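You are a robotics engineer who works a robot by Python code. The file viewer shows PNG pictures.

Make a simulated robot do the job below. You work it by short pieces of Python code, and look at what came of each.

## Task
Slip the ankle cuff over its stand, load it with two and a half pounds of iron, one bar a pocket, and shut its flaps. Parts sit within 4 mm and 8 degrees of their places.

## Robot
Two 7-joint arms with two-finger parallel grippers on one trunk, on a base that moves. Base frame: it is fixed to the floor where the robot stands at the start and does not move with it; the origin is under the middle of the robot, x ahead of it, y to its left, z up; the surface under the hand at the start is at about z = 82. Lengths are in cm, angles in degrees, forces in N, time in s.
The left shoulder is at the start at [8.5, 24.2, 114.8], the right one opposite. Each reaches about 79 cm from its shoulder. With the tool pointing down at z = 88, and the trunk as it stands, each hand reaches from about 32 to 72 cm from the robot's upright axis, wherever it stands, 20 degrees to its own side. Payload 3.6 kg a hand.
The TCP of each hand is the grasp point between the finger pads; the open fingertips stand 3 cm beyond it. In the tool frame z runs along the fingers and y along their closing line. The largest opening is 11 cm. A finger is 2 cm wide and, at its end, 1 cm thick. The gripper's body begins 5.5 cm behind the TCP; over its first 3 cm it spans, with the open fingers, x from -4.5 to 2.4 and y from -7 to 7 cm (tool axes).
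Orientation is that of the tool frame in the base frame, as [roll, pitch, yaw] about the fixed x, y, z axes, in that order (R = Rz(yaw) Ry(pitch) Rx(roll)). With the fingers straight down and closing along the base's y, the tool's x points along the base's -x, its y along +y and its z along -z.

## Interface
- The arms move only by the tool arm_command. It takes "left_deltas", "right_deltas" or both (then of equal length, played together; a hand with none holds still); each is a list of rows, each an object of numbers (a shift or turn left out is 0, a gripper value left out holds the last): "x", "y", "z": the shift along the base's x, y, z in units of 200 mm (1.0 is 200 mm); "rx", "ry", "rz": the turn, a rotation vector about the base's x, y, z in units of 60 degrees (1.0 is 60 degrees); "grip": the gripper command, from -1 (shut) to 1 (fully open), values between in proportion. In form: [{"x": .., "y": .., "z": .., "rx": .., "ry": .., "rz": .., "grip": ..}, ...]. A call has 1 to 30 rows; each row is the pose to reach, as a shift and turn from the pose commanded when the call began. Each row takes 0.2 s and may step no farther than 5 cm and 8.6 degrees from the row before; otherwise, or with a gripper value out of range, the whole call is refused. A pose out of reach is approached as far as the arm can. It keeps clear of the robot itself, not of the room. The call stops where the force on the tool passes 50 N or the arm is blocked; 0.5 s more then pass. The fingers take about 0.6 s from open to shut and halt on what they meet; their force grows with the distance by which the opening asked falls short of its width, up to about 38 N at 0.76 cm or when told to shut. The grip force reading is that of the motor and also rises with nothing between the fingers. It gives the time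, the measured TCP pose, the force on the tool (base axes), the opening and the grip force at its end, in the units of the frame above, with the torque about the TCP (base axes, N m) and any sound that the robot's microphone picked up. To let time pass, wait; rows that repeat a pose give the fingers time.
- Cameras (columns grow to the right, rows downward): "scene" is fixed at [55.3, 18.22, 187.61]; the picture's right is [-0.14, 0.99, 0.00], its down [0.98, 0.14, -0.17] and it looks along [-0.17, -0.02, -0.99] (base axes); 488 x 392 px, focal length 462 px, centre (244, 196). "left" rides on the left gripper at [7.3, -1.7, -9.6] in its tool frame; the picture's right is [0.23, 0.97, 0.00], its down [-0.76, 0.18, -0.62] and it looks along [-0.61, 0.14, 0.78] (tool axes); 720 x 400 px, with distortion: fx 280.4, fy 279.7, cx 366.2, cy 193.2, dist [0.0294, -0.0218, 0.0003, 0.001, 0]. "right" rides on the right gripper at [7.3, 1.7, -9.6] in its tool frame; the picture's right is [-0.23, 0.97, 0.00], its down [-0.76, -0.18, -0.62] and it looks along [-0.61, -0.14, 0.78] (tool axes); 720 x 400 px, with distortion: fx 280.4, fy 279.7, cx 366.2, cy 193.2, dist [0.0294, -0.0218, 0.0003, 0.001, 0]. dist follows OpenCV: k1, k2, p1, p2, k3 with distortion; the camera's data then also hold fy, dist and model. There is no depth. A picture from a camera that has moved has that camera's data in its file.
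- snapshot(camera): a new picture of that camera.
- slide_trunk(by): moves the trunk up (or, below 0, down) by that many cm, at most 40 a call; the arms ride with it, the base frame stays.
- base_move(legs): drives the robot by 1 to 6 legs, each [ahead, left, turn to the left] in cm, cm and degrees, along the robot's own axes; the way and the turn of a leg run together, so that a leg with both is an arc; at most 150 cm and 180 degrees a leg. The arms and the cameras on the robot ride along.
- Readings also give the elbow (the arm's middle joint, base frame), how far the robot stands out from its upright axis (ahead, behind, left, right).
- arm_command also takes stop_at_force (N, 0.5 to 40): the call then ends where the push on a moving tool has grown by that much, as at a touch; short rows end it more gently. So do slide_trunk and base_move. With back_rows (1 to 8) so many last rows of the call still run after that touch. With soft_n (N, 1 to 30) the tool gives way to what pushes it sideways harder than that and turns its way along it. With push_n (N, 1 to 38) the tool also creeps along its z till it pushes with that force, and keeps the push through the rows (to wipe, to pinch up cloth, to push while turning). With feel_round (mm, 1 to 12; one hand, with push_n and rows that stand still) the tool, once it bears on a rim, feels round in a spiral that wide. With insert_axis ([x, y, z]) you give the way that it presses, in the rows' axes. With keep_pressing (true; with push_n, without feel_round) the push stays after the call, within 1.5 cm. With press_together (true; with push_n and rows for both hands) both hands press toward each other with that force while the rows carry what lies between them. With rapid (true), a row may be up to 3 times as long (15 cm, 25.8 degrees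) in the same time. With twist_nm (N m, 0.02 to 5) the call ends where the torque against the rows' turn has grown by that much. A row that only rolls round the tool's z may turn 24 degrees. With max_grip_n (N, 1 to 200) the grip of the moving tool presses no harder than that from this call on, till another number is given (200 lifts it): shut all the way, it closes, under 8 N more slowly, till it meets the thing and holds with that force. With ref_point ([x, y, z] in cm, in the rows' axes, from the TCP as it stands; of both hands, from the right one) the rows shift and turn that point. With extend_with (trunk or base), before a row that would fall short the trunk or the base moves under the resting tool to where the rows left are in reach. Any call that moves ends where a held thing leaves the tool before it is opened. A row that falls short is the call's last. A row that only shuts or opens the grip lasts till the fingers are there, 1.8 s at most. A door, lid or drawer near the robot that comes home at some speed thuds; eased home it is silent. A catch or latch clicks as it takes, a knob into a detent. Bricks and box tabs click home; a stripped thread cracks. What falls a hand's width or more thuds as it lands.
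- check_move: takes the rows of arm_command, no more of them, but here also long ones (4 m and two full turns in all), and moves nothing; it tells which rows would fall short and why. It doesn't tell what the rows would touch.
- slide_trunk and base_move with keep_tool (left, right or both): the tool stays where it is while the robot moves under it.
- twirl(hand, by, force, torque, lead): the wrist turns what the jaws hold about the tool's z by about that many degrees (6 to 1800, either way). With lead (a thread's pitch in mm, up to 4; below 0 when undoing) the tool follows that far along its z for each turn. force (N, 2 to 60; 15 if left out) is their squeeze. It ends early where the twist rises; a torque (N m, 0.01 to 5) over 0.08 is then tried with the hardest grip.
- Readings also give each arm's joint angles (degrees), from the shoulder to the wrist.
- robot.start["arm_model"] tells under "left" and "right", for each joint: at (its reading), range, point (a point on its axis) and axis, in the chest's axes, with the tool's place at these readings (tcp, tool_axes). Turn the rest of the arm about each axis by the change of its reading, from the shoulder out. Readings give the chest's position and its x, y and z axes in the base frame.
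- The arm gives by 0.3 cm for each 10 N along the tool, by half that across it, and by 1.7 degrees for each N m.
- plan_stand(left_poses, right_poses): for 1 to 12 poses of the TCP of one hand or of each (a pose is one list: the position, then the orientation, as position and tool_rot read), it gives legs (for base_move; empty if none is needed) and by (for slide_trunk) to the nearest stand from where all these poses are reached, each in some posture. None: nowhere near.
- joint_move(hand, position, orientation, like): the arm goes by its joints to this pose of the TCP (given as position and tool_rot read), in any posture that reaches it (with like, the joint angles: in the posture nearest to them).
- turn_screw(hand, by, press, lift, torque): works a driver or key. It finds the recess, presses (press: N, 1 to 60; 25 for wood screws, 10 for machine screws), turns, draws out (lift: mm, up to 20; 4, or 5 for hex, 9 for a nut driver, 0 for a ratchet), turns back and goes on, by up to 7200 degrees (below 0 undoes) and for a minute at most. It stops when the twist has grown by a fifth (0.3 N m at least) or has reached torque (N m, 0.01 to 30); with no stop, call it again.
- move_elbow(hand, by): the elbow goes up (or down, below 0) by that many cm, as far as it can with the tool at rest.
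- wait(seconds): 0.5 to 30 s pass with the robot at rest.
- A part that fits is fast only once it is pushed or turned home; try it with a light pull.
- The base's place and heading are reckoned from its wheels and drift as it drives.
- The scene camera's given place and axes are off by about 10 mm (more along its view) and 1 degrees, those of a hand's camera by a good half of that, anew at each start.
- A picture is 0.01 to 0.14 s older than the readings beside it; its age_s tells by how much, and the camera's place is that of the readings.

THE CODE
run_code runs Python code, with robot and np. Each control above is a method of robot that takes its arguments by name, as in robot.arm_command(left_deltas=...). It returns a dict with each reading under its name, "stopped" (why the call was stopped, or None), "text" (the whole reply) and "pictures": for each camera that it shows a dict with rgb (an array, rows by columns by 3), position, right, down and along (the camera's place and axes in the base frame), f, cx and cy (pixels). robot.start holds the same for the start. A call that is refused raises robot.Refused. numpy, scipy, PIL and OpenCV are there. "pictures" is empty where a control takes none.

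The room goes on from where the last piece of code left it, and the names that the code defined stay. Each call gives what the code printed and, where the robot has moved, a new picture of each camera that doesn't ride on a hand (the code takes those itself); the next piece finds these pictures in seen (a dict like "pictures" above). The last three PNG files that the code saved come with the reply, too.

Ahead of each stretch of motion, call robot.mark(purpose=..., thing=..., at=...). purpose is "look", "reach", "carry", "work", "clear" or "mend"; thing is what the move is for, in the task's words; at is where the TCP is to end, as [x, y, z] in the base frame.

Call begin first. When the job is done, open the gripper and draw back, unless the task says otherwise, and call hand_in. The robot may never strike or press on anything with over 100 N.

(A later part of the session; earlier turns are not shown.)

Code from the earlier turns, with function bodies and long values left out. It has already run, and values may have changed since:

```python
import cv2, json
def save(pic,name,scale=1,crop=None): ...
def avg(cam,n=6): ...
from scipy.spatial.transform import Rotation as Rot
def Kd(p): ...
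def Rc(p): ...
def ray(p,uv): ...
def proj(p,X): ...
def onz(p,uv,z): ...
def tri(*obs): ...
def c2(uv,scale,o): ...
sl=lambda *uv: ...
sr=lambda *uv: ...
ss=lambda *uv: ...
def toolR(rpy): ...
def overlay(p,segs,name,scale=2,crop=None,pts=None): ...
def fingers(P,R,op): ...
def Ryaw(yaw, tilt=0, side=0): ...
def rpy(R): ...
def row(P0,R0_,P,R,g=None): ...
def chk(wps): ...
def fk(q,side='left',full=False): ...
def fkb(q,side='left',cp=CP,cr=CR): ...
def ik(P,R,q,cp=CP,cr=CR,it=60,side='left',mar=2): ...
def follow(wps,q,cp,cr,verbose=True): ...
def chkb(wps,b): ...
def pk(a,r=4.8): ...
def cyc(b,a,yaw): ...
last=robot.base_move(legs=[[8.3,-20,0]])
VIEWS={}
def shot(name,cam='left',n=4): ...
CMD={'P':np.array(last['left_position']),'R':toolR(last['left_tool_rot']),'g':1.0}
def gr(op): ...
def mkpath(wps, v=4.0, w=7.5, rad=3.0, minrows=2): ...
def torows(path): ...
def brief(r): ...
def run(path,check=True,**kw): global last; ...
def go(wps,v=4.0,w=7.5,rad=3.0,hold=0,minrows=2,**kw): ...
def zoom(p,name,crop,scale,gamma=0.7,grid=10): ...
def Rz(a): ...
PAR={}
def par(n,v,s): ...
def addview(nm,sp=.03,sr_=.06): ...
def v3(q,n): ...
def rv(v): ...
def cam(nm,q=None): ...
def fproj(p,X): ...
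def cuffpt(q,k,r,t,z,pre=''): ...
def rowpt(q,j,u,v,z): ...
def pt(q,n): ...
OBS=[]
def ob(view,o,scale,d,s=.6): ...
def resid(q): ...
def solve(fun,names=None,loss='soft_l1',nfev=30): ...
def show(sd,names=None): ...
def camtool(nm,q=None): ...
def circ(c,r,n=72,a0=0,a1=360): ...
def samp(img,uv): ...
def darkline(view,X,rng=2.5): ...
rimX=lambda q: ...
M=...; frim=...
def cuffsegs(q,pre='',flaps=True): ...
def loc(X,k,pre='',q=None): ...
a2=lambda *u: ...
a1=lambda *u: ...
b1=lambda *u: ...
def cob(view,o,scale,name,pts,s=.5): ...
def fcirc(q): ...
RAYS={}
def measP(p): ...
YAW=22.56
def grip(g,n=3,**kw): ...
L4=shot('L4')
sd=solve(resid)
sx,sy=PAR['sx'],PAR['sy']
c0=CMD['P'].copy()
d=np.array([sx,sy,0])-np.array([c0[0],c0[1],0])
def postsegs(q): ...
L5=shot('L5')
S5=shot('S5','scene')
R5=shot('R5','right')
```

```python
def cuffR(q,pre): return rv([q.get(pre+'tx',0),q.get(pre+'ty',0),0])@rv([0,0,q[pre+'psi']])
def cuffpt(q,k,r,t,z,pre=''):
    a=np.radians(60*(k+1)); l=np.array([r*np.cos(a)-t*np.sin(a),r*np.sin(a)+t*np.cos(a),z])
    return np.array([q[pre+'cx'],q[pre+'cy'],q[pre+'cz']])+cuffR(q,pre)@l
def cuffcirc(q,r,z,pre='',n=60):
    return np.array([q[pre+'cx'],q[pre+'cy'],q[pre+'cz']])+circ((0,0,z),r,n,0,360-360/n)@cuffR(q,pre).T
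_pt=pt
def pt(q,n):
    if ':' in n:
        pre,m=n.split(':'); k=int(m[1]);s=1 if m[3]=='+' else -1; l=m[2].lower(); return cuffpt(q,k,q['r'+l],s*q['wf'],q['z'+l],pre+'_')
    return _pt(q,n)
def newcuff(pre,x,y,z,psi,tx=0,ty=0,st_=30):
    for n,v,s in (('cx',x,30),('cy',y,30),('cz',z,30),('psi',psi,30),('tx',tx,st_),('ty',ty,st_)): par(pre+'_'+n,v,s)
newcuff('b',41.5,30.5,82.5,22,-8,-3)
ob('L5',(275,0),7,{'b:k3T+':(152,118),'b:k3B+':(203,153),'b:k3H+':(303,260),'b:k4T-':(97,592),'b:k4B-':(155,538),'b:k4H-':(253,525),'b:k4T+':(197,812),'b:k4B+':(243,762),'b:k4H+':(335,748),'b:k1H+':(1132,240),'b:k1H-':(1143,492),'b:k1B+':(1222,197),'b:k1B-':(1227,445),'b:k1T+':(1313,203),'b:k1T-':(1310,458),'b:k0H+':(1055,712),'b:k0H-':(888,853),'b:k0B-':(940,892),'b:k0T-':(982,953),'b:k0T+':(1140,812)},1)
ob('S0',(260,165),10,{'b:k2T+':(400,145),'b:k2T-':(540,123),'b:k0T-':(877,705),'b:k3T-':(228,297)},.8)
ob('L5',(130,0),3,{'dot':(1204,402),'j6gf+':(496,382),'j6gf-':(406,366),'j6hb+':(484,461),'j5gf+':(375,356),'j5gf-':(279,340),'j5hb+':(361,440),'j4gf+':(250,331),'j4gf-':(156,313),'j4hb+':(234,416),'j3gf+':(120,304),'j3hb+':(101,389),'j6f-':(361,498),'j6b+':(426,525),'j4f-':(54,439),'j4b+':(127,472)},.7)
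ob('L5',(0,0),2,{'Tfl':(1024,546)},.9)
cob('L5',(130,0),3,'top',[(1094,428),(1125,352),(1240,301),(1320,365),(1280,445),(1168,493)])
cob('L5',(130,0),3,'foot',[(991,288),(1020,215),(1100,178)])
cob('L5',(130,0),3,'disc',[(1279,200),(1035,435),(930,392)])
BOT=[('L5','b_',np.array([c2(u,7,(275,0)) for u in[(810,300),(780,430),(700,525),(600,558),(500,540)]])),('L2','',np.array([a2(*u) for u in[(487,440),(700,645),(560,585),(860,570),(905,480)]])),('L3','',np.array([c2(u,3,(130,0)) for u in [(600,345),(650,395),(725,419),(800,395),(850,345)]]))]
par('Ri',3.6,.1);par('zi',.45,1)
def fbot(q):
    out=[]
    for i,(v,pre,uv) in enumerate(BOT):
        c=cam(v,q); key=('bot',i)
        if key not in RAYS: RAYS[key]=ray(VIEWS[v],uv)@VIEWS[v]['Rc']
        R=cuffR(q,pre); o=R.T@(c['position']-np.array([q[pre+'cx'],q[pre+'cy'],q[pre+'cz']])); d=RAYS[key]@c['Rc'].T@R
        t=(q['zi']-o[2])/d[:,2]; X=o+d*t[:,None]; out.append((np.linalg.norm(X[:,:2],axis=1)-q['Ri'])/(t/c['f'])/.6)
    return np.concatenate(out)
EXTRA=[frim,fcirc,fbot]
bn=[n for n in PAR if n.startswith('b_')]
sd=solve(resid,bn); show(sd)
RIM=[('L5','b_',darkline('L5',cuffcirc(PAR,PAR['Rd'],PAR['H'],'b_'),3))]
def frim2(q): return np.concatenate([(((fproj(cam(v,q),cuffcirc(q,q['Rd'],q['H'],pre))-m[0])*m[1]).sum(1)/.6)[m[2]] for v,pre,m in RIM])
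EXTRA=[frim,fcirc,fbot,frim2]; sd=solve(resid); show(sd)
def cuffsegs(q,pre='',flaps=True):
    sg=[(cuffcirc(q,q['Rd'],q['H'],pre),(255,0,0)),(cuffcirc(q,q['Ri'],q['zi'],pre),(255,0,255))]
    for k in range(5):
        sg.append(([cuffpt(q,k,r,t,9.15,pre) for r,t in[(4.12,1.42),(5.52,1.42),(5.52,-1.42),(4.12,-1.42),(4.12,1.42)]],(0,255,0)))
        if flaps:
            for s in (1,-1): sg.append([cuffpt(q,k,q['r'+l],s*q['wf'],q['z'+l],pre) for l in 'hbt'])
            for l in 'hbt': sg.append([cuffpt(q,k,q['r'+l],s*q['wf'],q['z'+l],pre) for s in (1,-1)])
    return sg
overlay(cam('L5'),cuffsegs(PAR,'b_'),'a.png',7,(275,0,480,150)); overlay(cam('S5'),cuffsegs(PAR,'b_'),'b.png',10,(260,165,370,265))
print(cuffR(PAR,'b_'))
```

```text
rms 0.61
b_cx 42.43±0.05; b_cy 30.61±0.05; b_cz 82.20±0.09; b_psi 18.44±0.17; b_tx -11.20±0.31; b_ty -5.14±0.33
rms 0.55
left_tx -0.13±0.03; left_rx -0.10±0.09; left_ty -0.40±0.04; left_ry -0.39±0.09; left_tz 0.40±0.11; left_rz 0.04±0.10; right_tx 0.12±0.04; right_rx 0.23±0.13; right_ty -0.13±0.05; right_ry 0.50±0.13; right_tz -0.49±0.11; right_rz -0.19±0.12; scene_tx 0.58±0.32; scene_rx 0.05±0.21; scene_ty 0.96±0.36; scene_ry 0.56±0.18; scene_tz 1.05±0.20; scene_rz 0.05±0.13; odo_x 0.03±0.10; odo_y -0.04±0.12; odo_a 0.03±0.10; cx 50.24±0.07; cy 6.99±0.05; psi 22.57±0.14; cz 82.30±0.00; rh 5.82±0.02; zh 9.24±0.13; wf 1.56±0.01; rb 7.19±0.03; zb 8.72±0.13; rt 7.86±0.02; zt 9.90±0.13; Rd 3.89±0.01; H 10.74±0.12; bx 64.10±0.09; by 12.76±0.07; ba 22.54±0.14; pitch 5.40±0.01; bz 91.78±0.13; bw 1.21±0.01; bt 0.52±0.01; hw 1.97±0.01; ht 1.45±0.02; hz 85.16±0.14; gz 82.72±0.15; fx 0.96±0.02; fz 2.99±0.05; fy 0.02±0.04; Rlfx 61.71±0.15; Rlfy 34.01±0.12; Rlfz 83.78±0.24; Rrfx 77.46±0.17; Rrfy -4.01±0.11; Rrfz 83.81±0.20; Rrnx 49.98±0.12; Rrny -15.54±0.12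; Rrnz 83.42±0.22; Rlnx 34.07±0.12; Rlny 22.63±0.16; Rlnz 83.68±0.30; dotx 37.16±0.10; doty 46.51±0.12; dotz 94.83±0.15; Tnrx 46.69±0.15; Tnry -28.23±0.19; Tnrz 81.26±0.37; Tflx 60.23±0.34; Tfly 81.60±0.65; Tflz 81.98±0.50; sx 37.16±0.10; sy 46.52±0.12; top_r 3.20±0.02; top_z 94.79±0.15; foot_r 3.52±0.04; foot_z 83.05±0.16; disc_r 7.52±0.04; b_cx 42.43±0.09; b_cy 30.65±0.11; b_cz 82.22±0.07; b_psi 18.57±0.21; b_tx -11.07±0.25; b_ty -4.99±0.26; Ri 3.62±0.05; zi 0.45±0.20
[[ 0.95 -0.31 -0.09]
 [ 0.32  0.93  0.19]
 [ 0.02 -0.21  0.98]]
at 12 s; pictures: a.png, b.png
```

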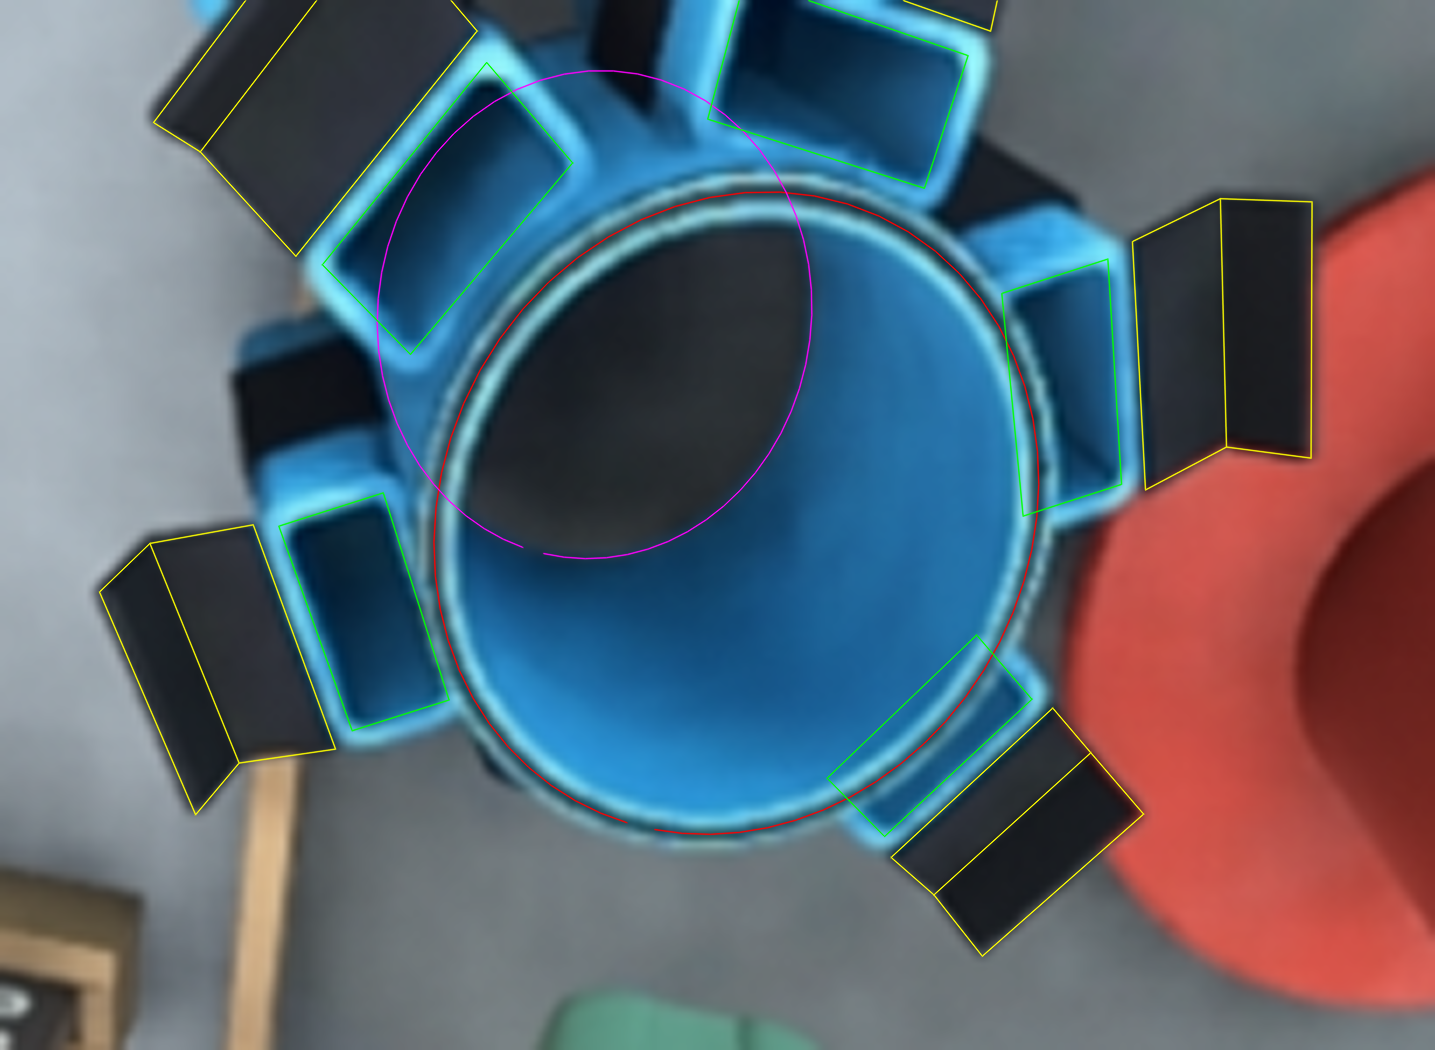

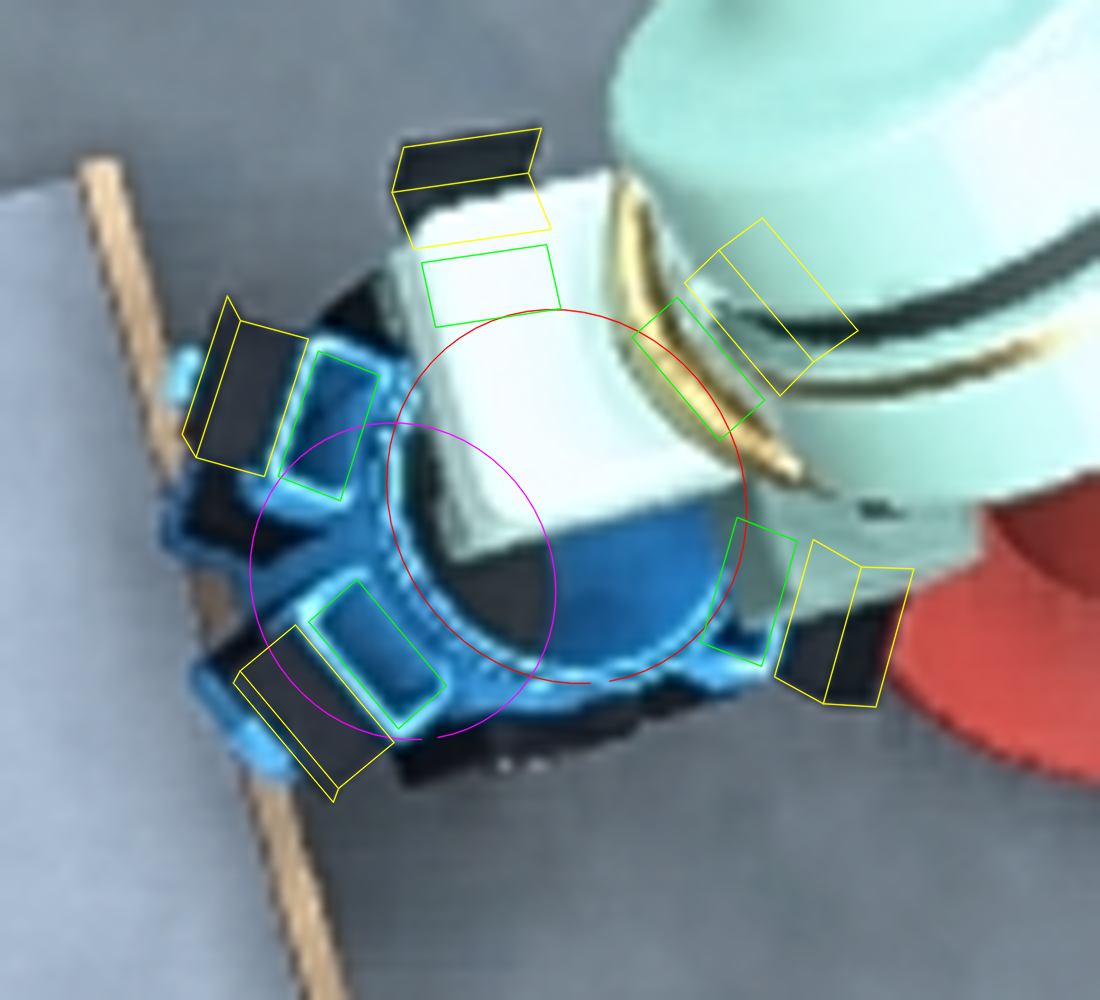

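```python
ct=camtool('L0')
def onplane(c,uv,n,d):
    v=ray(c,uv); n=np.array(n,float); t=(d-c['position']@n)/(v@n); return c['position']+v*t
for u in [(428,124),(385,108),(345,108),(320,122),(250,213),(175,222),(60,330),(0,385),(65,607)]: print(u,onplane(ct,c2(u,4,(150,90)),(1,0,0),.96))
for u in [(205,443),(305,460),(135,510),(237,440)]: print(u,onplane(ct,c2(u,2,(0,0)),(1,0,0),.96))
cL0,cL1,cL2,cL3,cR0,cR1=[cam(n) for n in('L0','L1','L2','L3','R0','R1')]
a3=lambda *u:c2(u,3,(130,0))
for nm,k,o in [('band low',3,[(cL2,a2(465,95)),(cL3,a3(568,63)),(cR1,b1(195,412))]),('band low',1,[(cL2,a2(1033,242)),(cL3,a3(981,167)),(cL0,sl(760,243))]),('band low',2,[(cR1,b1(355,218)),(cR0,sr(277,245))]),('band top',2,[(cR1,b1(548,262)),(cL3,a3(697,85))])]:
    X,e=tri(*o); print(nm,k,loc(X,k),e)
for k,c,u in [(2,cR1,b1(548,262)),(2,cR1,b1(570,400)),(2,cR1,b1(355,218)),(2,cR1,b1(290,190)),(2,cR1,b1(560,290))]:
    a=np.radians(PAR['psi']+60*(k+1)); n=np.array([-np.sin(a),np.cos(a),0]); print(loc(onplane(c,u,n,n@[PAR['cx'],PAR['cy'],0]+1.8),k))
```

```text
(428, 124) [ 0.96 -5.5   2.97]
(385, 108) [ 0.96 -6.02  3.13]
(345, 108) [ 0.96 -6.39  2.94]
(320, 122) [ 0.96 -6.5   2.51]
(250, 213) [ 0.96 -6.41  0.5 ]
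(175, 222) [ 0.96 -6.9   0.13]
(60, 330) [ 0.96 -6.95 -1.64]
(0, 385) [ 0.96 -6.99 -2.37]
(65, 607) [ 0.96 -5.56 -4.26]
(205, 443) [ 0.96 -7.24 -3.93]
(305, 460) [ 0.96 -6.04 -3.96]
(135, 510) [ 0.96 -7.26 -5.01]
(237, 440) [ 0.96 -6.94 -3.8 ]
band low 3 [ 5.74 -1.69 85.27] [array([-0.3, -0. ]), array([0. , 0.5]), array([ 0.1, -0.3])]
band low 1 [ 5.8   1.68 85.33] [array([ 0.3, -0.4]), array([-0.4,  0.5]), array([-0.,  0.])]
band low 2 [ 5.75  1.74 85.47] [array([-0., -0.]), array([0., 0.])]
band top 2 [ 5.31  1.56 89.05] [array([-1.1,  2.7]), array([ 4.3, -4.1])]
[ 5.93  1.8  89.79]
[ 3.94  1.8  89.71]
[ 5.81  1.8  85.6 ]
[ 5.99  1.8  84.05]
[ 5.57  1.8  89.93]
at 12 s; pictures: none, as the robot has not moved
```

```python
CMD['P']=measP(L5); CMD['R']=L5['R']
Rb=cuffR(PAR,'b_'); Rg=Rb@Ryaw(0); G=cuffpt(PAR,2,5.35,0,8.45,'b_'); ax=Rb[:,2]; print(G,ax)
robot.mark(purpose='mend',thing='ankle cuff',at=G.tolist())
go([(G+ax*9,Rg,gr(4.7)),(G+ax*6,Rg,gr(4.7))],v=3,rad=2,max_grip_n=200)
L6=shot('L6'); addview('L6',.08,.1); print(measP(L6),CMD['P'])
overlay(cam('L6'),cuffsegs(PAR,'b_'),'a.png',4,(180,20,560,290))
```

```text
[36.63 30.56 90.37] [-0.09  0.19  0.98]
t 14.3 P [36.05, 31.7, 96.05] rot [-167.9, 0.8, -161.1] F [-0.1, -0.1, -0.1] T [0.02, -0.04, 0.02] op 4.67 gf 0.1 q [69.7, 118.2, -73.0, 116.7, 134.0, -83.3, 39.1] chest [14.38, -20.61, 115.17] stopped None
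   >> left joints allow a turn about the tool's z of: [260.0, -170.0]
[36.09 31.7  96.06] [36.11 31.71 96.24]
at 14 s; pictures: scene, a.png
```

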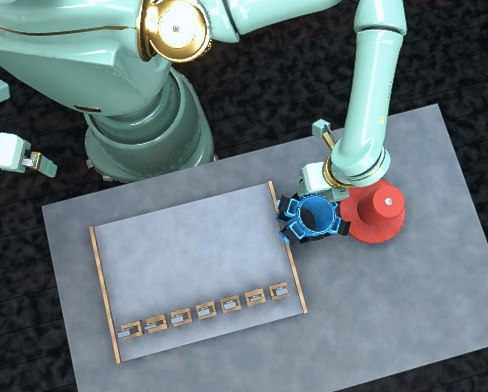

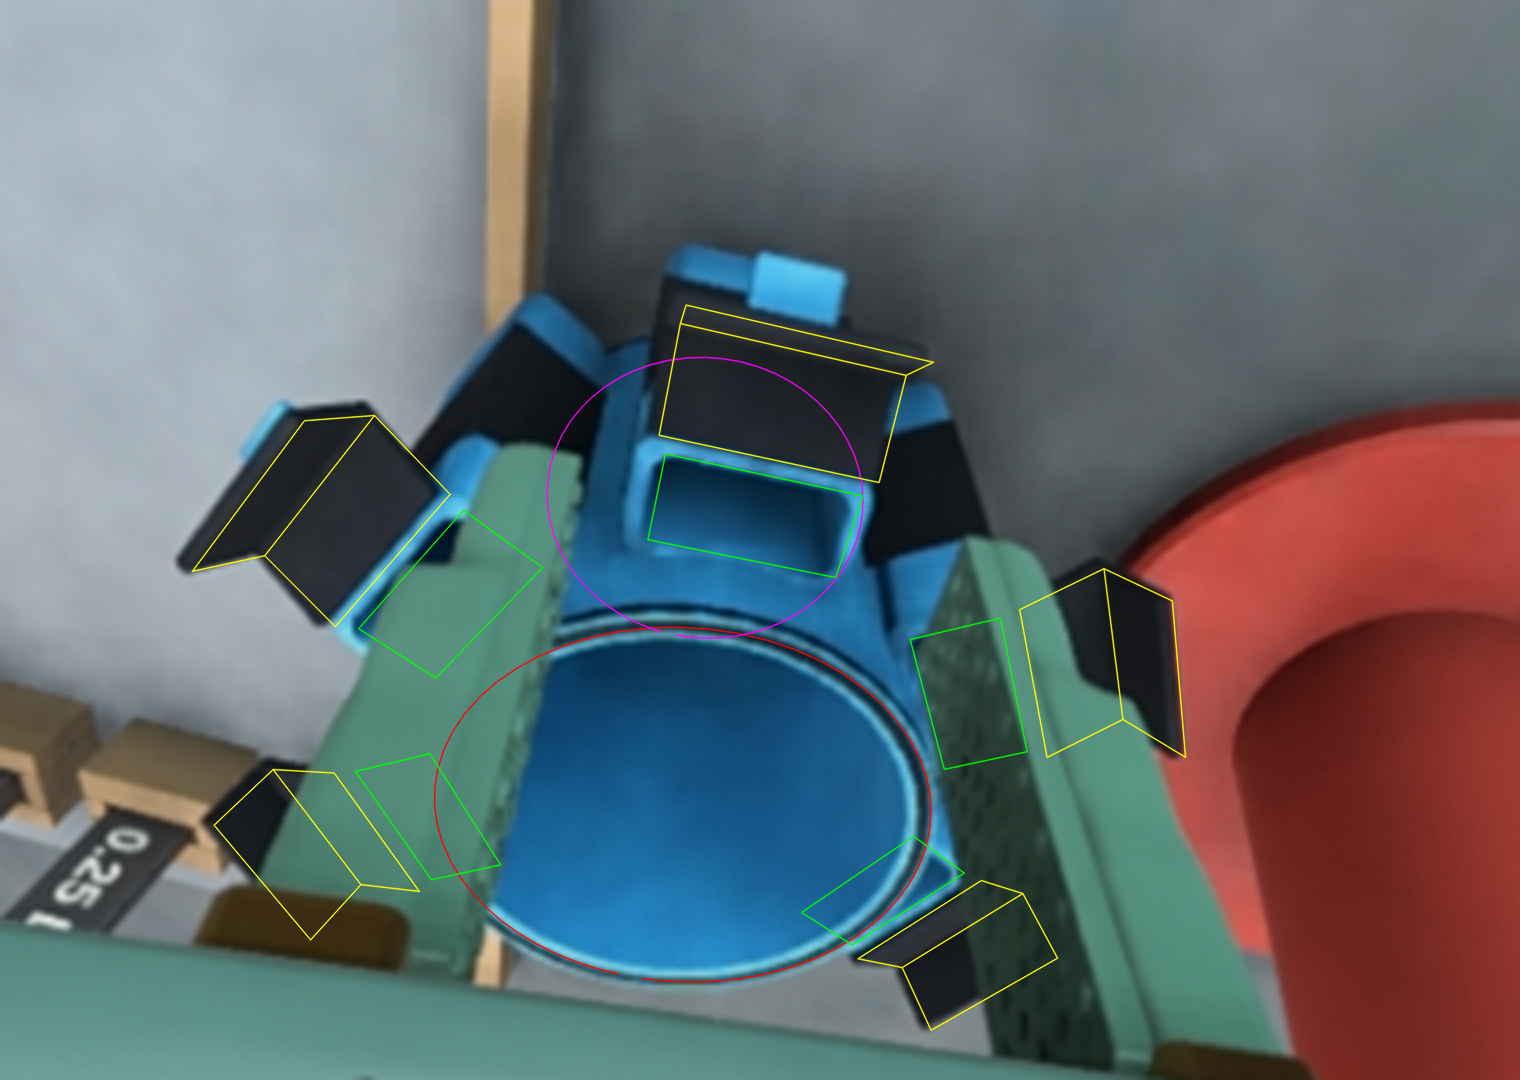

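```python
G2=G-0.08*Rg[:,1]+ax*.1
r=go([(G2,Rg)],v=1.0,stop_at_force=6)
if r['stopped'] is None:
    L7=shot('L7',n=2); grip(-1,1)
L8=shot('L8'); addview('L8',.08,.1)
overlay(cam('L8'),cuffsegs(PAR,'b_'),'a.png',3,(130,20,600,320))
```

```text
t 17.2 P [36.49, 30.67, 91.51] rot [-167.9, 0.8, -161.1] F [-0.8, 0.6, -0.2] T [0.04, -0.04, 0.02] op 4.67 gf 0.0 q [70.0, 115.1, -80.2, 117.6, 126.0, -74.7, 38.3] chest [14.47, -20.65, 115.34] stopped stopped in row 8 (left hand): the force on the tool changed by as much as was asked; the commanded pose now lies on the row's line, as far along as the tool got
   >> left joints allow a turn about the tool's z of: [220.0, -180.0]
   >> stopped in row 8 (left hand): the force on the tool changed by as much as was asked; the commanded pose now lies on the row's line, as far along as the tool got
at 17 s; pictures: scene, a.png
```

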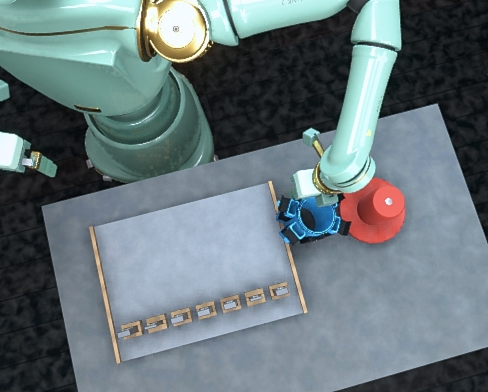

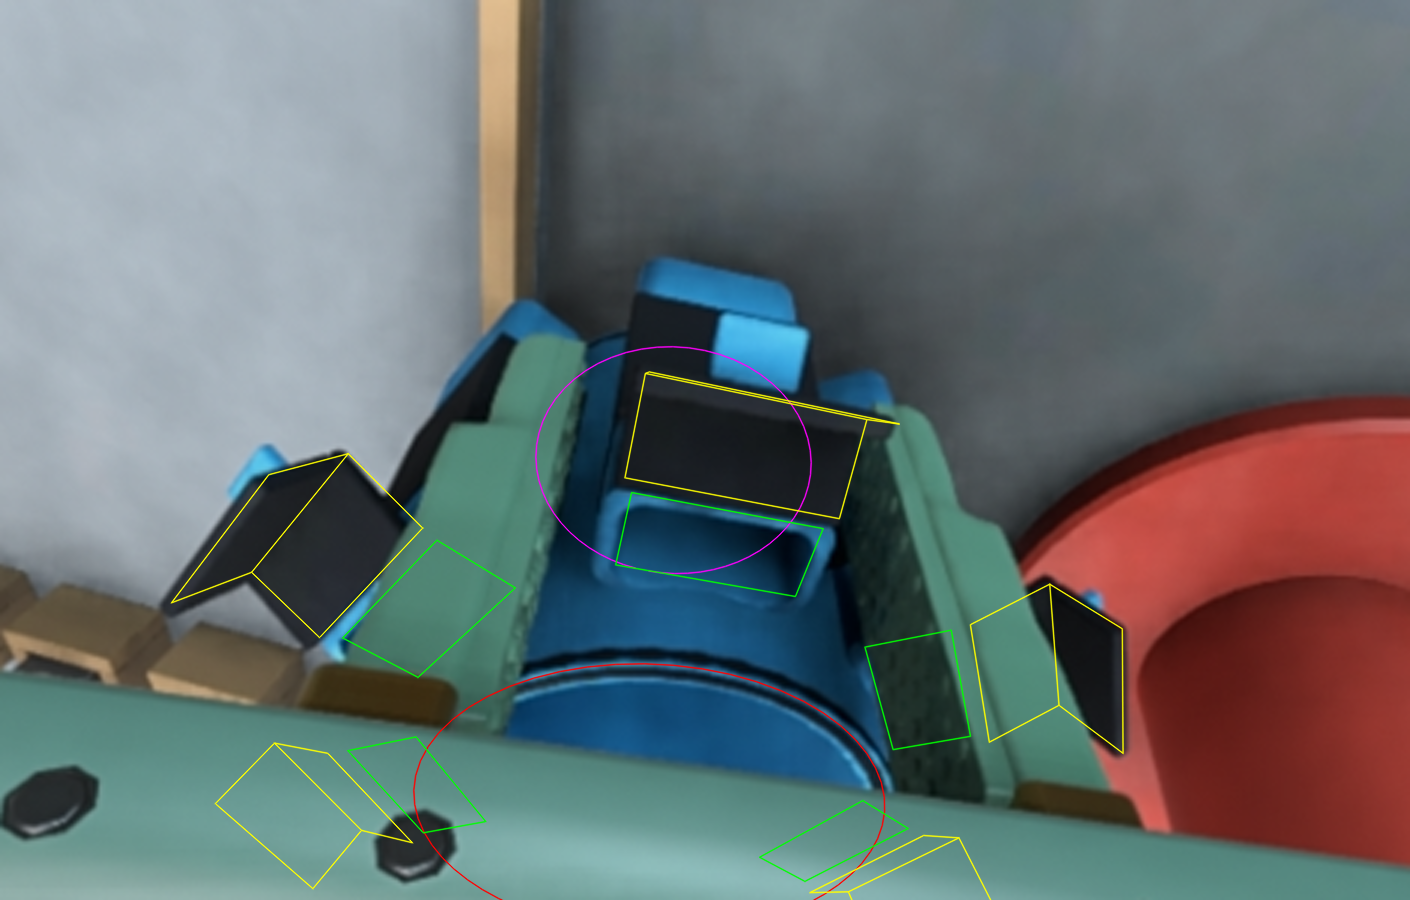

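```python
CMD['P']=measP(L8); CMD['R']=Rg
G3=G2+0.12*Rg[:,0]
p0=np.r_[CMD['P']+0.1*Rg[:,0],0,0,0,gr(3.9)]
path=[p0,p0]+[np.r_[p0[:3]+(G3-p0[:3])*t,0,0,0,gr(3.9)] for t in(.33,.66,1)]
r=run(path,stop_at_force=6)
grip(-1,1)
L9=shot('L9'); addview('L9',.08,.1)
overlay(cam('L9'),cuffsegs(PAR,'b_'),'a.png',3,(130,20,600,320))
```

```text
t 18.9 P [36.47, 30.41, 90.36] rot [-167.9, 0.7, -161.1] F [-0.6, -0.8, -0.5] T [-0.01, -0.02, 0.0] op 3.84 gf 0.0 q [69.6, 114.0, -81.9, 117.4, 124.1, -72.4, 37.9] chest [14.48, -20.64, 115.34] stopped None
   >> left joints allow a turn about the tool's z of: [220.0, -180.0]
t 19.6 P [36.57, 30.48, 90.51] rot [-168.0, 0.9, -161.1] F [-0.5, -0.4, -0.3] T [0.0, 0.07, -0.01] op 3.38 gf 38.2 q [69.7, 114.1, -81.9, 117.6, 124.1, -72.2, 37.8] chest [14.48, -20.63, 115.34] stopped None
   >> left joints allow a turn about the tool's z of: [220.0, -180.0]
at 20 s; pictures: scene, a.png
```

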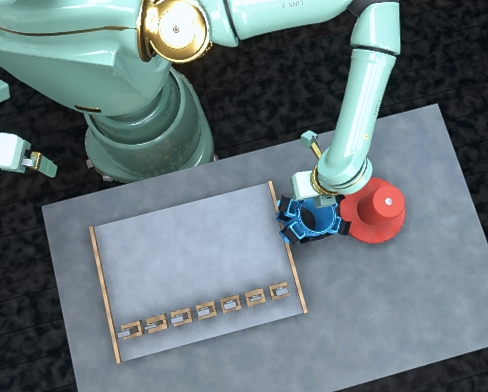

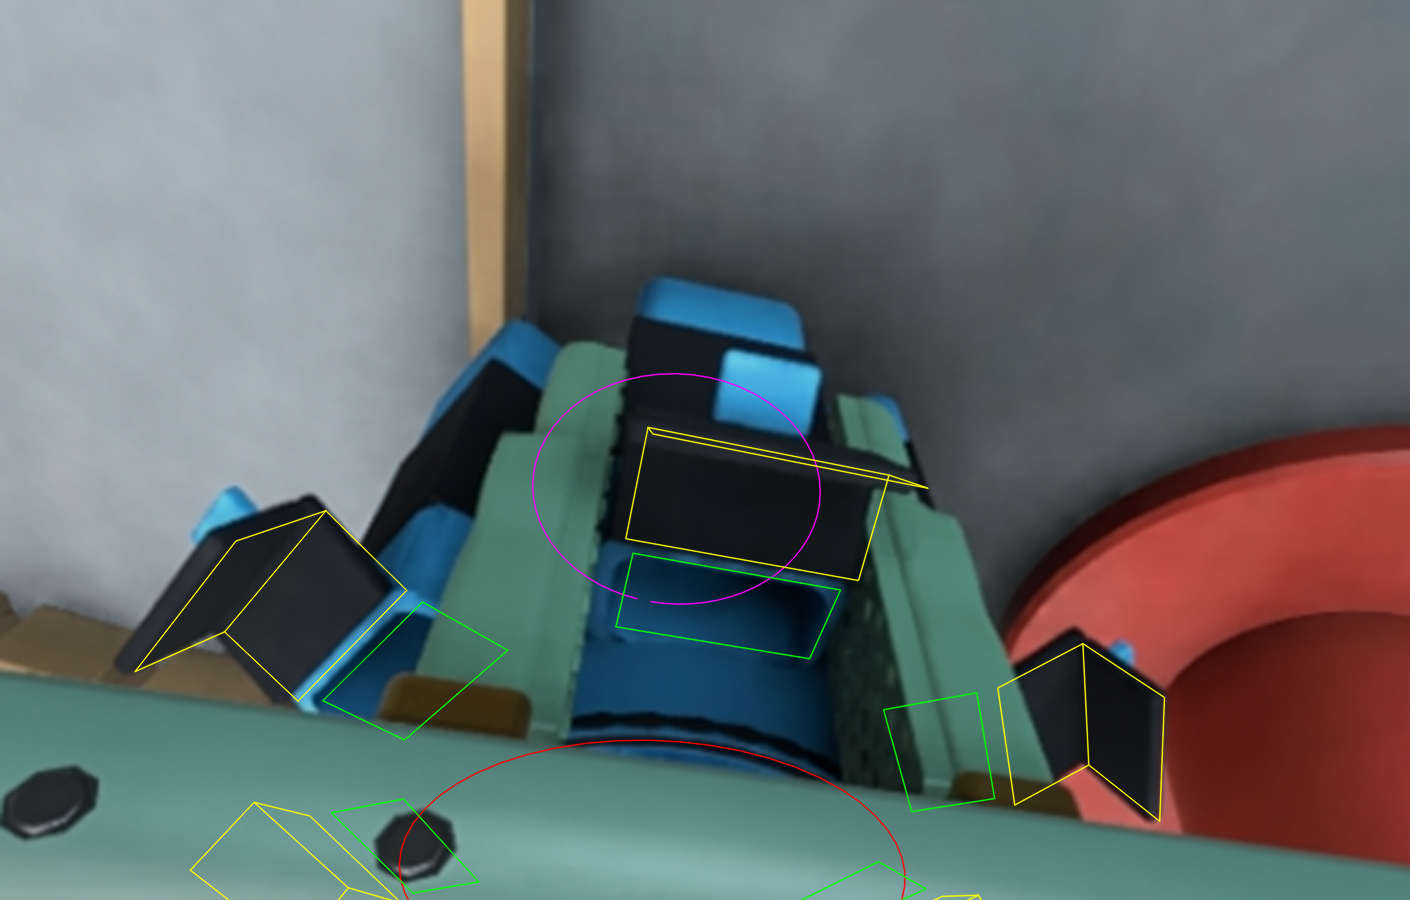

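```python
robot.mark(purpose='mend',thing='ankle cuff',at=[36.6,30.3,94.5])
P=CMD['P'].copy()
go([(P+ax*1.5,Rg),((P[0]+.1,P[1]-.2,94.5),Ryaw(YAW))],v=1.6,w=4,rad=1)
L10=shot('L10',n=2); addview('L10',.08,.1)
last=robot.wait(seconds=0.6); brief(last)
L11=shot('L11',n=2); S11=shot('S11','scene')
def flow(a,b,box):
    x0,y0,x1,y1=box; A=cv2.cvtColor(a['rgb'],cv2.COLOR_RGB2GRAY).astype(np.float32);B=cv2.cvtColor(b['rgb'],cv2.COLOR_RGB2GRAY).astype(np.float32)
    W=np.eye(2,3,dtype=np.float32); W[:,2]=(x0,y0)
    cc,W=cv2.findTransformECC(A[y0:y1,x0:x1],B,W,cv2.MOTION_TRANSLATION,(3,60,1e-5),None,1); return (W[:,2]-(x0,y0)).round(2),round(cc,3)
for a,b in((L9,L10),(L10,L11)): print([flow(a,b,bx) for bx in [(345,120,395,132),(360,135,405,165),(330,195,415,235)]])
zoom(L11,'a.png',(130,20,600,320),3,.6); zoom(S11,'b.png',(260,165,370,265),10,.7)
```

```text
t 21.2 P [36.65, 30.36, 94.28] rot [-179.9, -0.5, -157.3] F [0.2, -0.2, -0.8] T [-0.04, 0.06, 0.03] op 3.38 gf 37.7 q [62.5, 114.4, -67.2, 123.5, 120.9, -85.4, 59.2] chest [14.48, -20.63, 115.34] stopped None
   >> left joints allow a turn about the tool's z of: [240.0, -170.0]
t 21.8 P [36.65, 30.37, 94.27] rot [-179.9, -0.6, -157.3] F [-0.2, 0.0, -0.8] T [-0.01, 0.04, -0.03] op 3.38 gf 37.6 q [62.5, 114.4, -67.2, 123.5, 120.9, -85.4, 59.1] chest [14.49, -20.63, 115.34] stopped None
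[(array([ 0.73, -0.18]), 0.971), (array([0.24, 0.04]), 0.98), (array([0.26, 0.11]), 0.962)]
[(array([0.02, 0.01]), 1.0), (array([ 0., -0.]), 1.0), (array([-0.02, -0.01]), 0.997)]
at 22 s; pictures: scene, a.png, b.png
```

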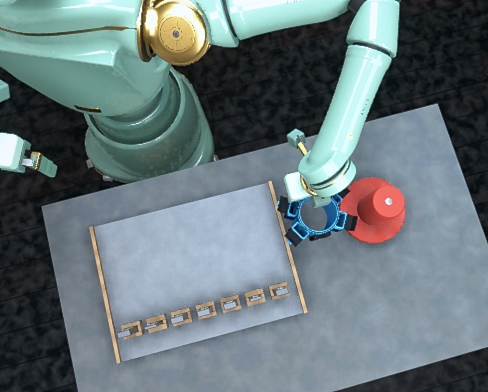

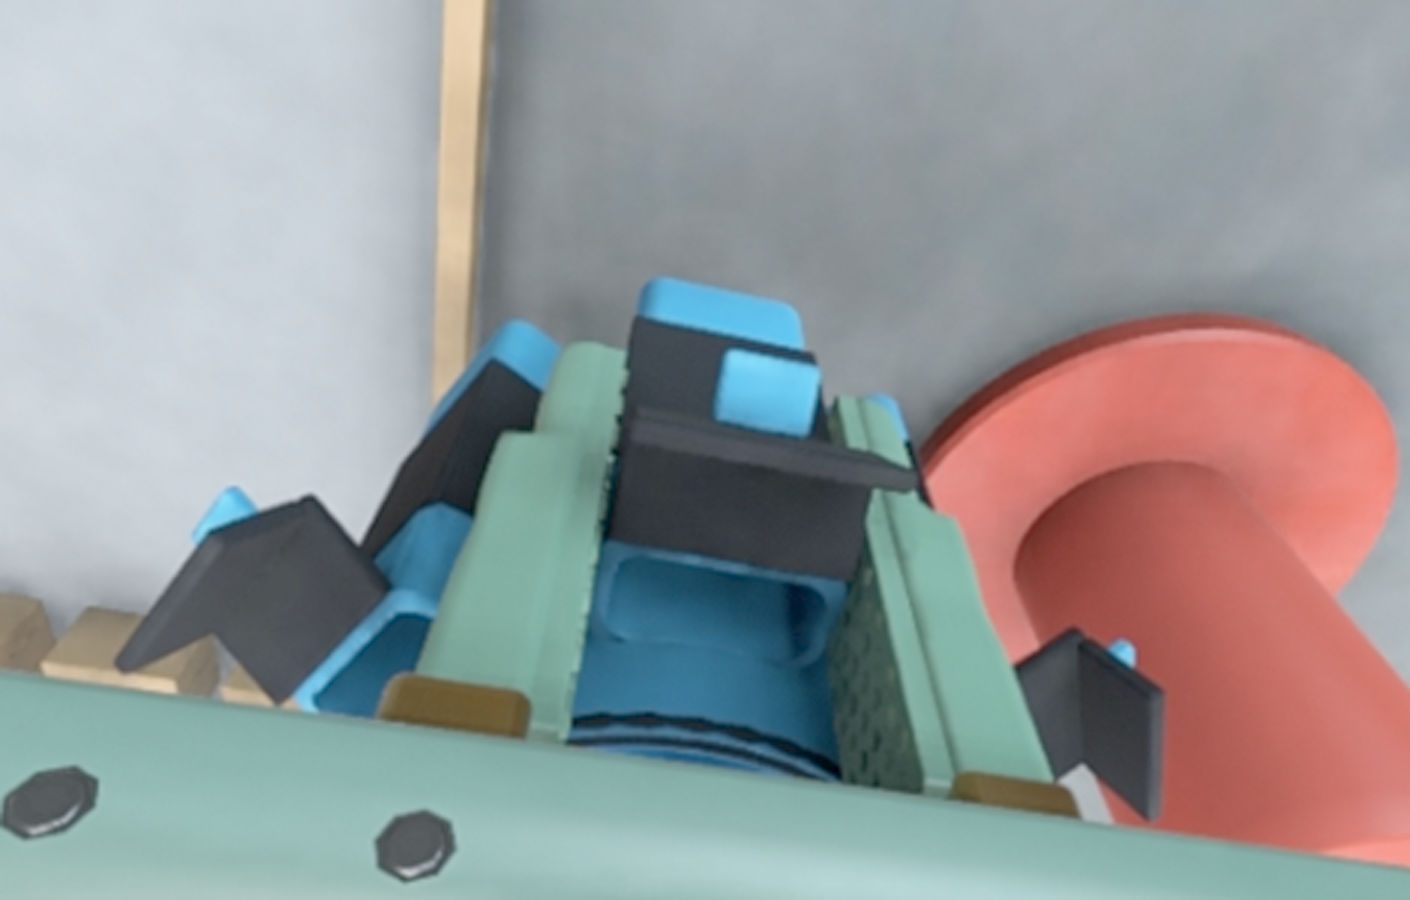

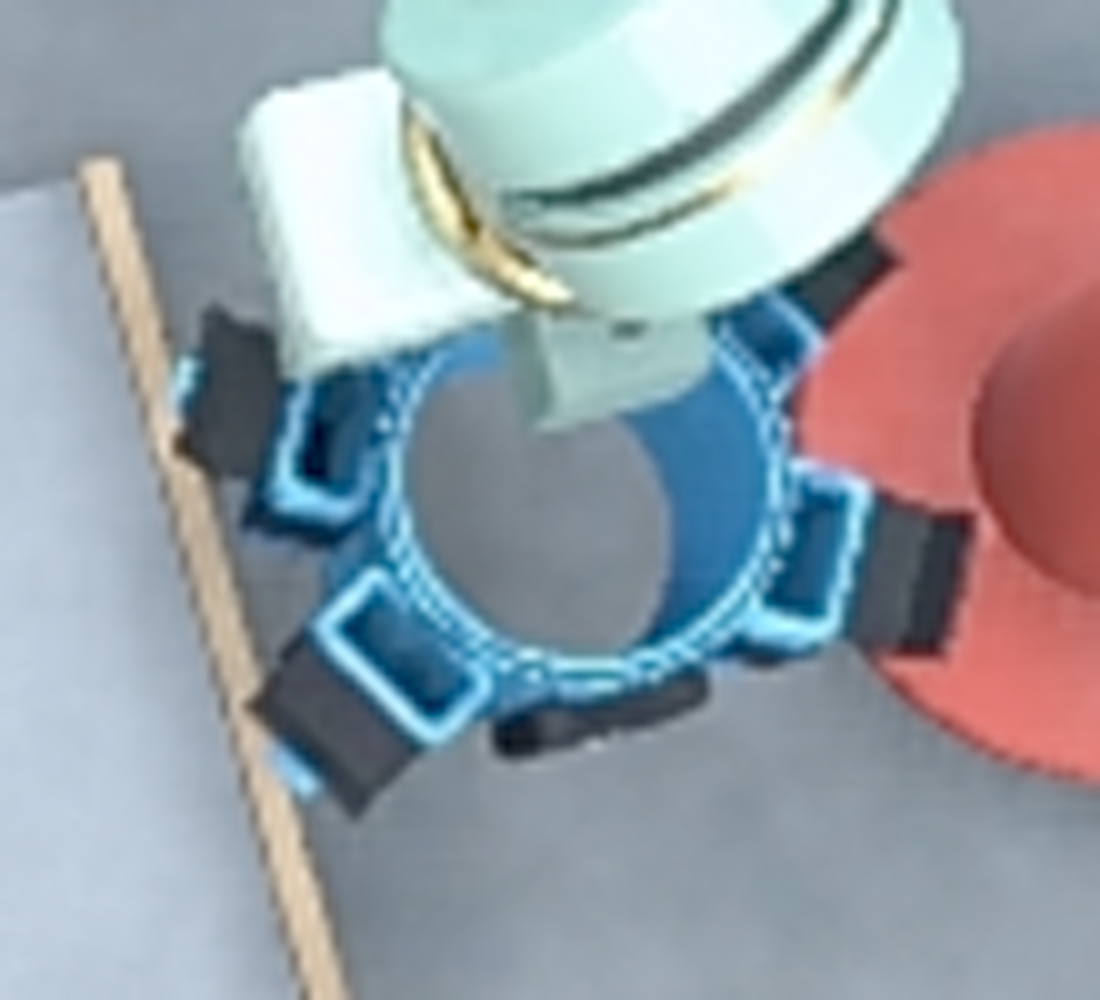

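```python
for n,v in dict(rd=5.78,zd=3.05,wd=1.7,ra=8.13,za=8.15,wa=.6,ri=7.7,zi_=9.95,ro=7.95,zo=9.85,rc=7.35,zc=8.5).items(): par(n,v,.5)
def pt(q,n):
    pre=''
    if ':' in n: pre,n=n.split(':'); pre+='_'
    if n[0]=='k':
        k=int(n[1]);s=1 if n[3]=='+' else -1; l=n[2].lower()
        return cuffpt(q,k,q['r'+l],s*q.get('w'+l,q['wf']),q['zi_' if l=='i' else 'z'+l],pre)
    return _pt(q,n)
def cuffob(view,pre,o,scale,d,s=1): ob(view,o,scale,{(pre+':' if pre else '')+k:v for k,v in d.items()},s)
newcuff('a',50.24,7,82.3,22.5,0,0,.2)
cuffob('L4','a',(180,0),4,{'k1O+':(1472,335),'k1I+':(1452,332),'k1O-':(1447,598),'k1I-':(1428,597),'k1B+':(1350,316),'k1B-':(1343,565),'k3O+':(76,291),'k3I+':(90,305),'k3O-':(224,12),'k3I-':(243,20),'k3B+':(190,306),'k3H+':(290,408),'k3H-':(447,183),'k1H+':(1230,375),'k1H-':(1243,612),'k3D-':(545,77),'k1D+':(1095,222),'k2H-':(1057,158)})
cuffob('L3','',(130,0),3,{'k3D-':(568,63),'k1D+':(981,167)})
cuffob('L2','',(240,0),6,{'k3D-':(465,95),'k1D+':(1033,242)})
cuffob('R1','',(535,0),8,{'k3D-':(195,412),'k2D+':(355,218),'k2D-':(612,50),'k3D+':(128,640),'k3A+':(167,695),'k3A-':(197,600)})
cuffob('L0','',(0,0),7,{'k1D+':(760,243),'k1D-':(950,400),'k0D+':(1047,555),'k0D-':(1065,713),'k0A-':(1030,808),'k0A+':(1015,745),'k1A-':(742,320),'k1A+':(662,260)})
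cuffob('L6','b',(180,20),4,{'k2A+':(759,250),'k2A-':(846,270),'k2D+':(665,275),'k2H+':(655,432),'k2H-':(876,480),'k3D-':(518,322),'k3O+':(176,563),'k3I+':(188,574),'k3B+':(260,556),'k3H+':(323,626),'k3H-':(443,492),'k3C-':(363,401),'k3A-':(283,399),'k1C+':(1100,557),'k1O+':(1174,592),'k1I-':(1177,759),'k1B-':(1117,718),'k0H-':(851,959),'k0B-':(898,968),'k0T-':(928,1031),'k4T-':(205,822)})
ob('L6',(180,20),4,{'j6gf-':(134,717),'j6gf+':(258,753),'j5gf+':(92,708)},1) if False else None
cob('L6',(180,20),4,'foot',[(1232,750),(1265,680),(1340,628),(1440,610)])
addview('L11',.08,.1)
c=np.array(L11['P'])+L11['R']@np.array([-5.45,0,8.5]); newcuff('h',*c,22.56)
cuffob('L11','h',(130,20),3,{'k2D+':(634,316),'k2D-':(815,353),'k2A+':(724,349),'k2A-':(821,367),'k2H+':(609,540),'k2H-':(851,581),'k2O+':(634,410),'k2I+':(631,444),'k2I-':(914,492),'k2O-':(912,464),'k3D-':(496,358),'k3H-':(388,592),'k3H+':(281,703),'k3B+':(215,636),'k3I+':(128,671),'k3O+':(115,660),'k3C-':(309,494),'k3A-':(235,485),'k1C+':(1075,628),'k1O+':(1163,690),'k1O-':(1160,812),'k1I-':(1149,821),'k1B-':(1082,764)})
cuffob('S0','h',(260,165),10,{'k0T+':(975,515),'k0T-':(950,655),'k4T+':(358,818),'k4T-':(247,705),'k3T-':(215,303),'k3T+':(172,450),'k1T-':(900,262)},.7)
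BOT.append(('S0','h_',np.array([c2(u,10,(260,165)) for u in[(672,535),(655,610),(630,428),(440,383)]])))
cob('L11',(130,20),3,'foot',[(1014,570),(1040,515),(1100,473),(1170,460)]); cob('L11',(130,20),3,'disc',[(1398,460),(1380,530),(1342,590)])
sd=solve(resid,[n for n in PAR if n[:2] in('h_','a_')]+['rd','zd','wd','ra','za','wa','ri','zi_','ro','zo','rc','zc'])
RIM.append(('L4','a_',darkline('L4',cuffcirc(PAR,PAR['Rd'],PAR['H'],'a_'),3)))
sd=solve(resid); show(sd)
for v,n,uv,s in OBS:
    e=fproj(camtool(v) if n[0]=='F' else cam(v),pt(PAR,n))[0]-uv
    if np.linalg.norm(e)>1.8: print(v,n,e)
def toolpose(v):
    c=cam(v); ct=camtool(v); R=c['Rc']@ct['Rc'].T; return c['position']-R@ct['position'],R
Pt,Rt=toolpose('L11'); print(Pt,rpy(Rt))
Hc=Rt.T@(v3(PAR,'h_c')-Pt); HR=Rt.T@cuffR(PAR,'h_'); print(Hc,Rot.from_matrix(np.diag([-1,1,-1])@HR).as_rotvec(degrees=True))
overlay(cam('L11'),cuffsegs(PAR,'h_')+postsegs(PAR),'a.png',3,(130,20,600,320)); overlay(cam('S11'),cuffsegs(PAR,'h_'),'b.png',10,(260,165,370,265))
```

```text
rms 0.64
rms 0.66
left_tx -0.14±0.03; left_rx -0.04±0.08; left_ty -0.38±0.04; left_ry -0.37±0.09; left_tz 0.38±0.10; left_rz 0.01±0.09; right_tx 0.12±0.04; right_rx 0.26±0.13; right_ty -0.11±0.05; right_ry 0.49±0.13; right_tz -0.51±0.10; right_rz -0.23±0.12; scene_tx 0.61±0.30; scene_rx 0.04±0.20; scene_ty 0.91±0.34; scene_ry 0.52±0.17; scene_tz 1.08±0.18; scene_rz 0.02±0.12; odo_x 0.03±0.09; odo_y -0.07±0.11; odo_a 0.03±0.10; cx 50.21±0.07; cy 6.97±0.05; psi 22.60±0.13; cz 82.30±0.00; rh 5.81±0.02; zh 9.31±0.10; wf 1.56±0.01; rb 7.17±0.02; zb 8.76±0.10; rt 7.85±0.02; zt 9.92±0.10; Rd 3.89±0.01; H 10.77±0.10; bx 64.06±0.08; by 12.74±0.06; ba 22.58±0.12; pitch 5.40±0.01; bz 91.79±0.11; bw 1.20±0.01; bt 0.52±0.01; hw 1.97±0.01; ht 1.45±0.01; hz 85.17±0.12; gz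 82.73±0.12; fx 0.96±0.02; fz 2.99±0.05; fy 0.02±0.03; Rlfx 61.66±0.14; Rlfy 33.98±0.11; Rlfz 83.79±0.22; Rrfx 77.43±0.16; Rrfy -4.01±0.11; Rrfz 83.82±0.18; Rrnx 49.96±0.11; Rrny -15.56±0.11; Rrnz 83.45±0.21; Rlnx 34.04±0.11; Rlny 22.59±0.16; Rlnz 83.71±0.29; dotx 37.12±0.08; doty 46.46±0.09; dotz 94.87±0.13; Tnrx 46.69±0.15; Tnry -28.25±0.18; Tnrz 81.29±0.35; Tflx 60.14±0.33; Tfly 81.52±0.63; Tflz 82.00±0.49; sx 37.12±0.08; sy 46.47±0.09; top_r 3.20±0.02; top_z 94.82±0.12; foot_r 3.50±0.03; foot_z 83.05±0.13; disc_r 7.51±0.03; b_cx 42.37±0.07; b_cy 30.58±0.08; b_cz 82.27±0.06; b_psi 18.61±0.16; b_tx -11.21±0.19; b_ty -4.92±0.22; Ri 3.63±0.05; zi 0.47±0.17; rd 5.79±0.02; zd 3.03±0.12; wd 1.71±0.02; ra 8.08±0.03; za 8.11±0.11; wa 0.61±0.02; ri 7.75±0.02; zi_ 9.92±0.10; ro 7.96±0.02; zo 9.82±0.10; rc 7.26±0.03; zc 8.52±0.11; a_cx 50.40±0.10; a_cy 6.92±0.10; a_cz 82.19±0.09; a_psi 22.35±0.18; a_tx 0.15±0.15; a_ty 0.01±0.15; h_cx 41.53±0.08; h_cy 32.34±0.07; h_cz 85.92±0.07; h_psi 22.92±0.18; h_tx -0.19±0.20; h_ty 0.55±0.29
R1 k3T- [0.3  3.17]
R0 j3hf- [-1.12 -1.56]
L3 j3hb+ [-2.08  0.86]
L5 j5gf- [ 1.8  -0.24]
L4 a:k1I+ [-0.07  1.82]
L4 a:k1O- [-0.27 -2.11]
L4 a:k3O+ [-0.04 -2.08]
L4 a:k3I- [-0.92  2.08]
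L11 h:k2O+ [0.09 2.06]
L11 h:k2I+ [-0.28 -1.92]
L11 h:k2O- [1.18 2.27]
L11 h:k3B+ [-1.46 -1.49]
[36.69 30.3  94.31] [-179.7204230639711, -0.397088494909219, -157.35143128392687]
[-5.31  0.06  8.36] [0.32 0.18 0.27]
at 22 s; pictures: a.png, b.png
```

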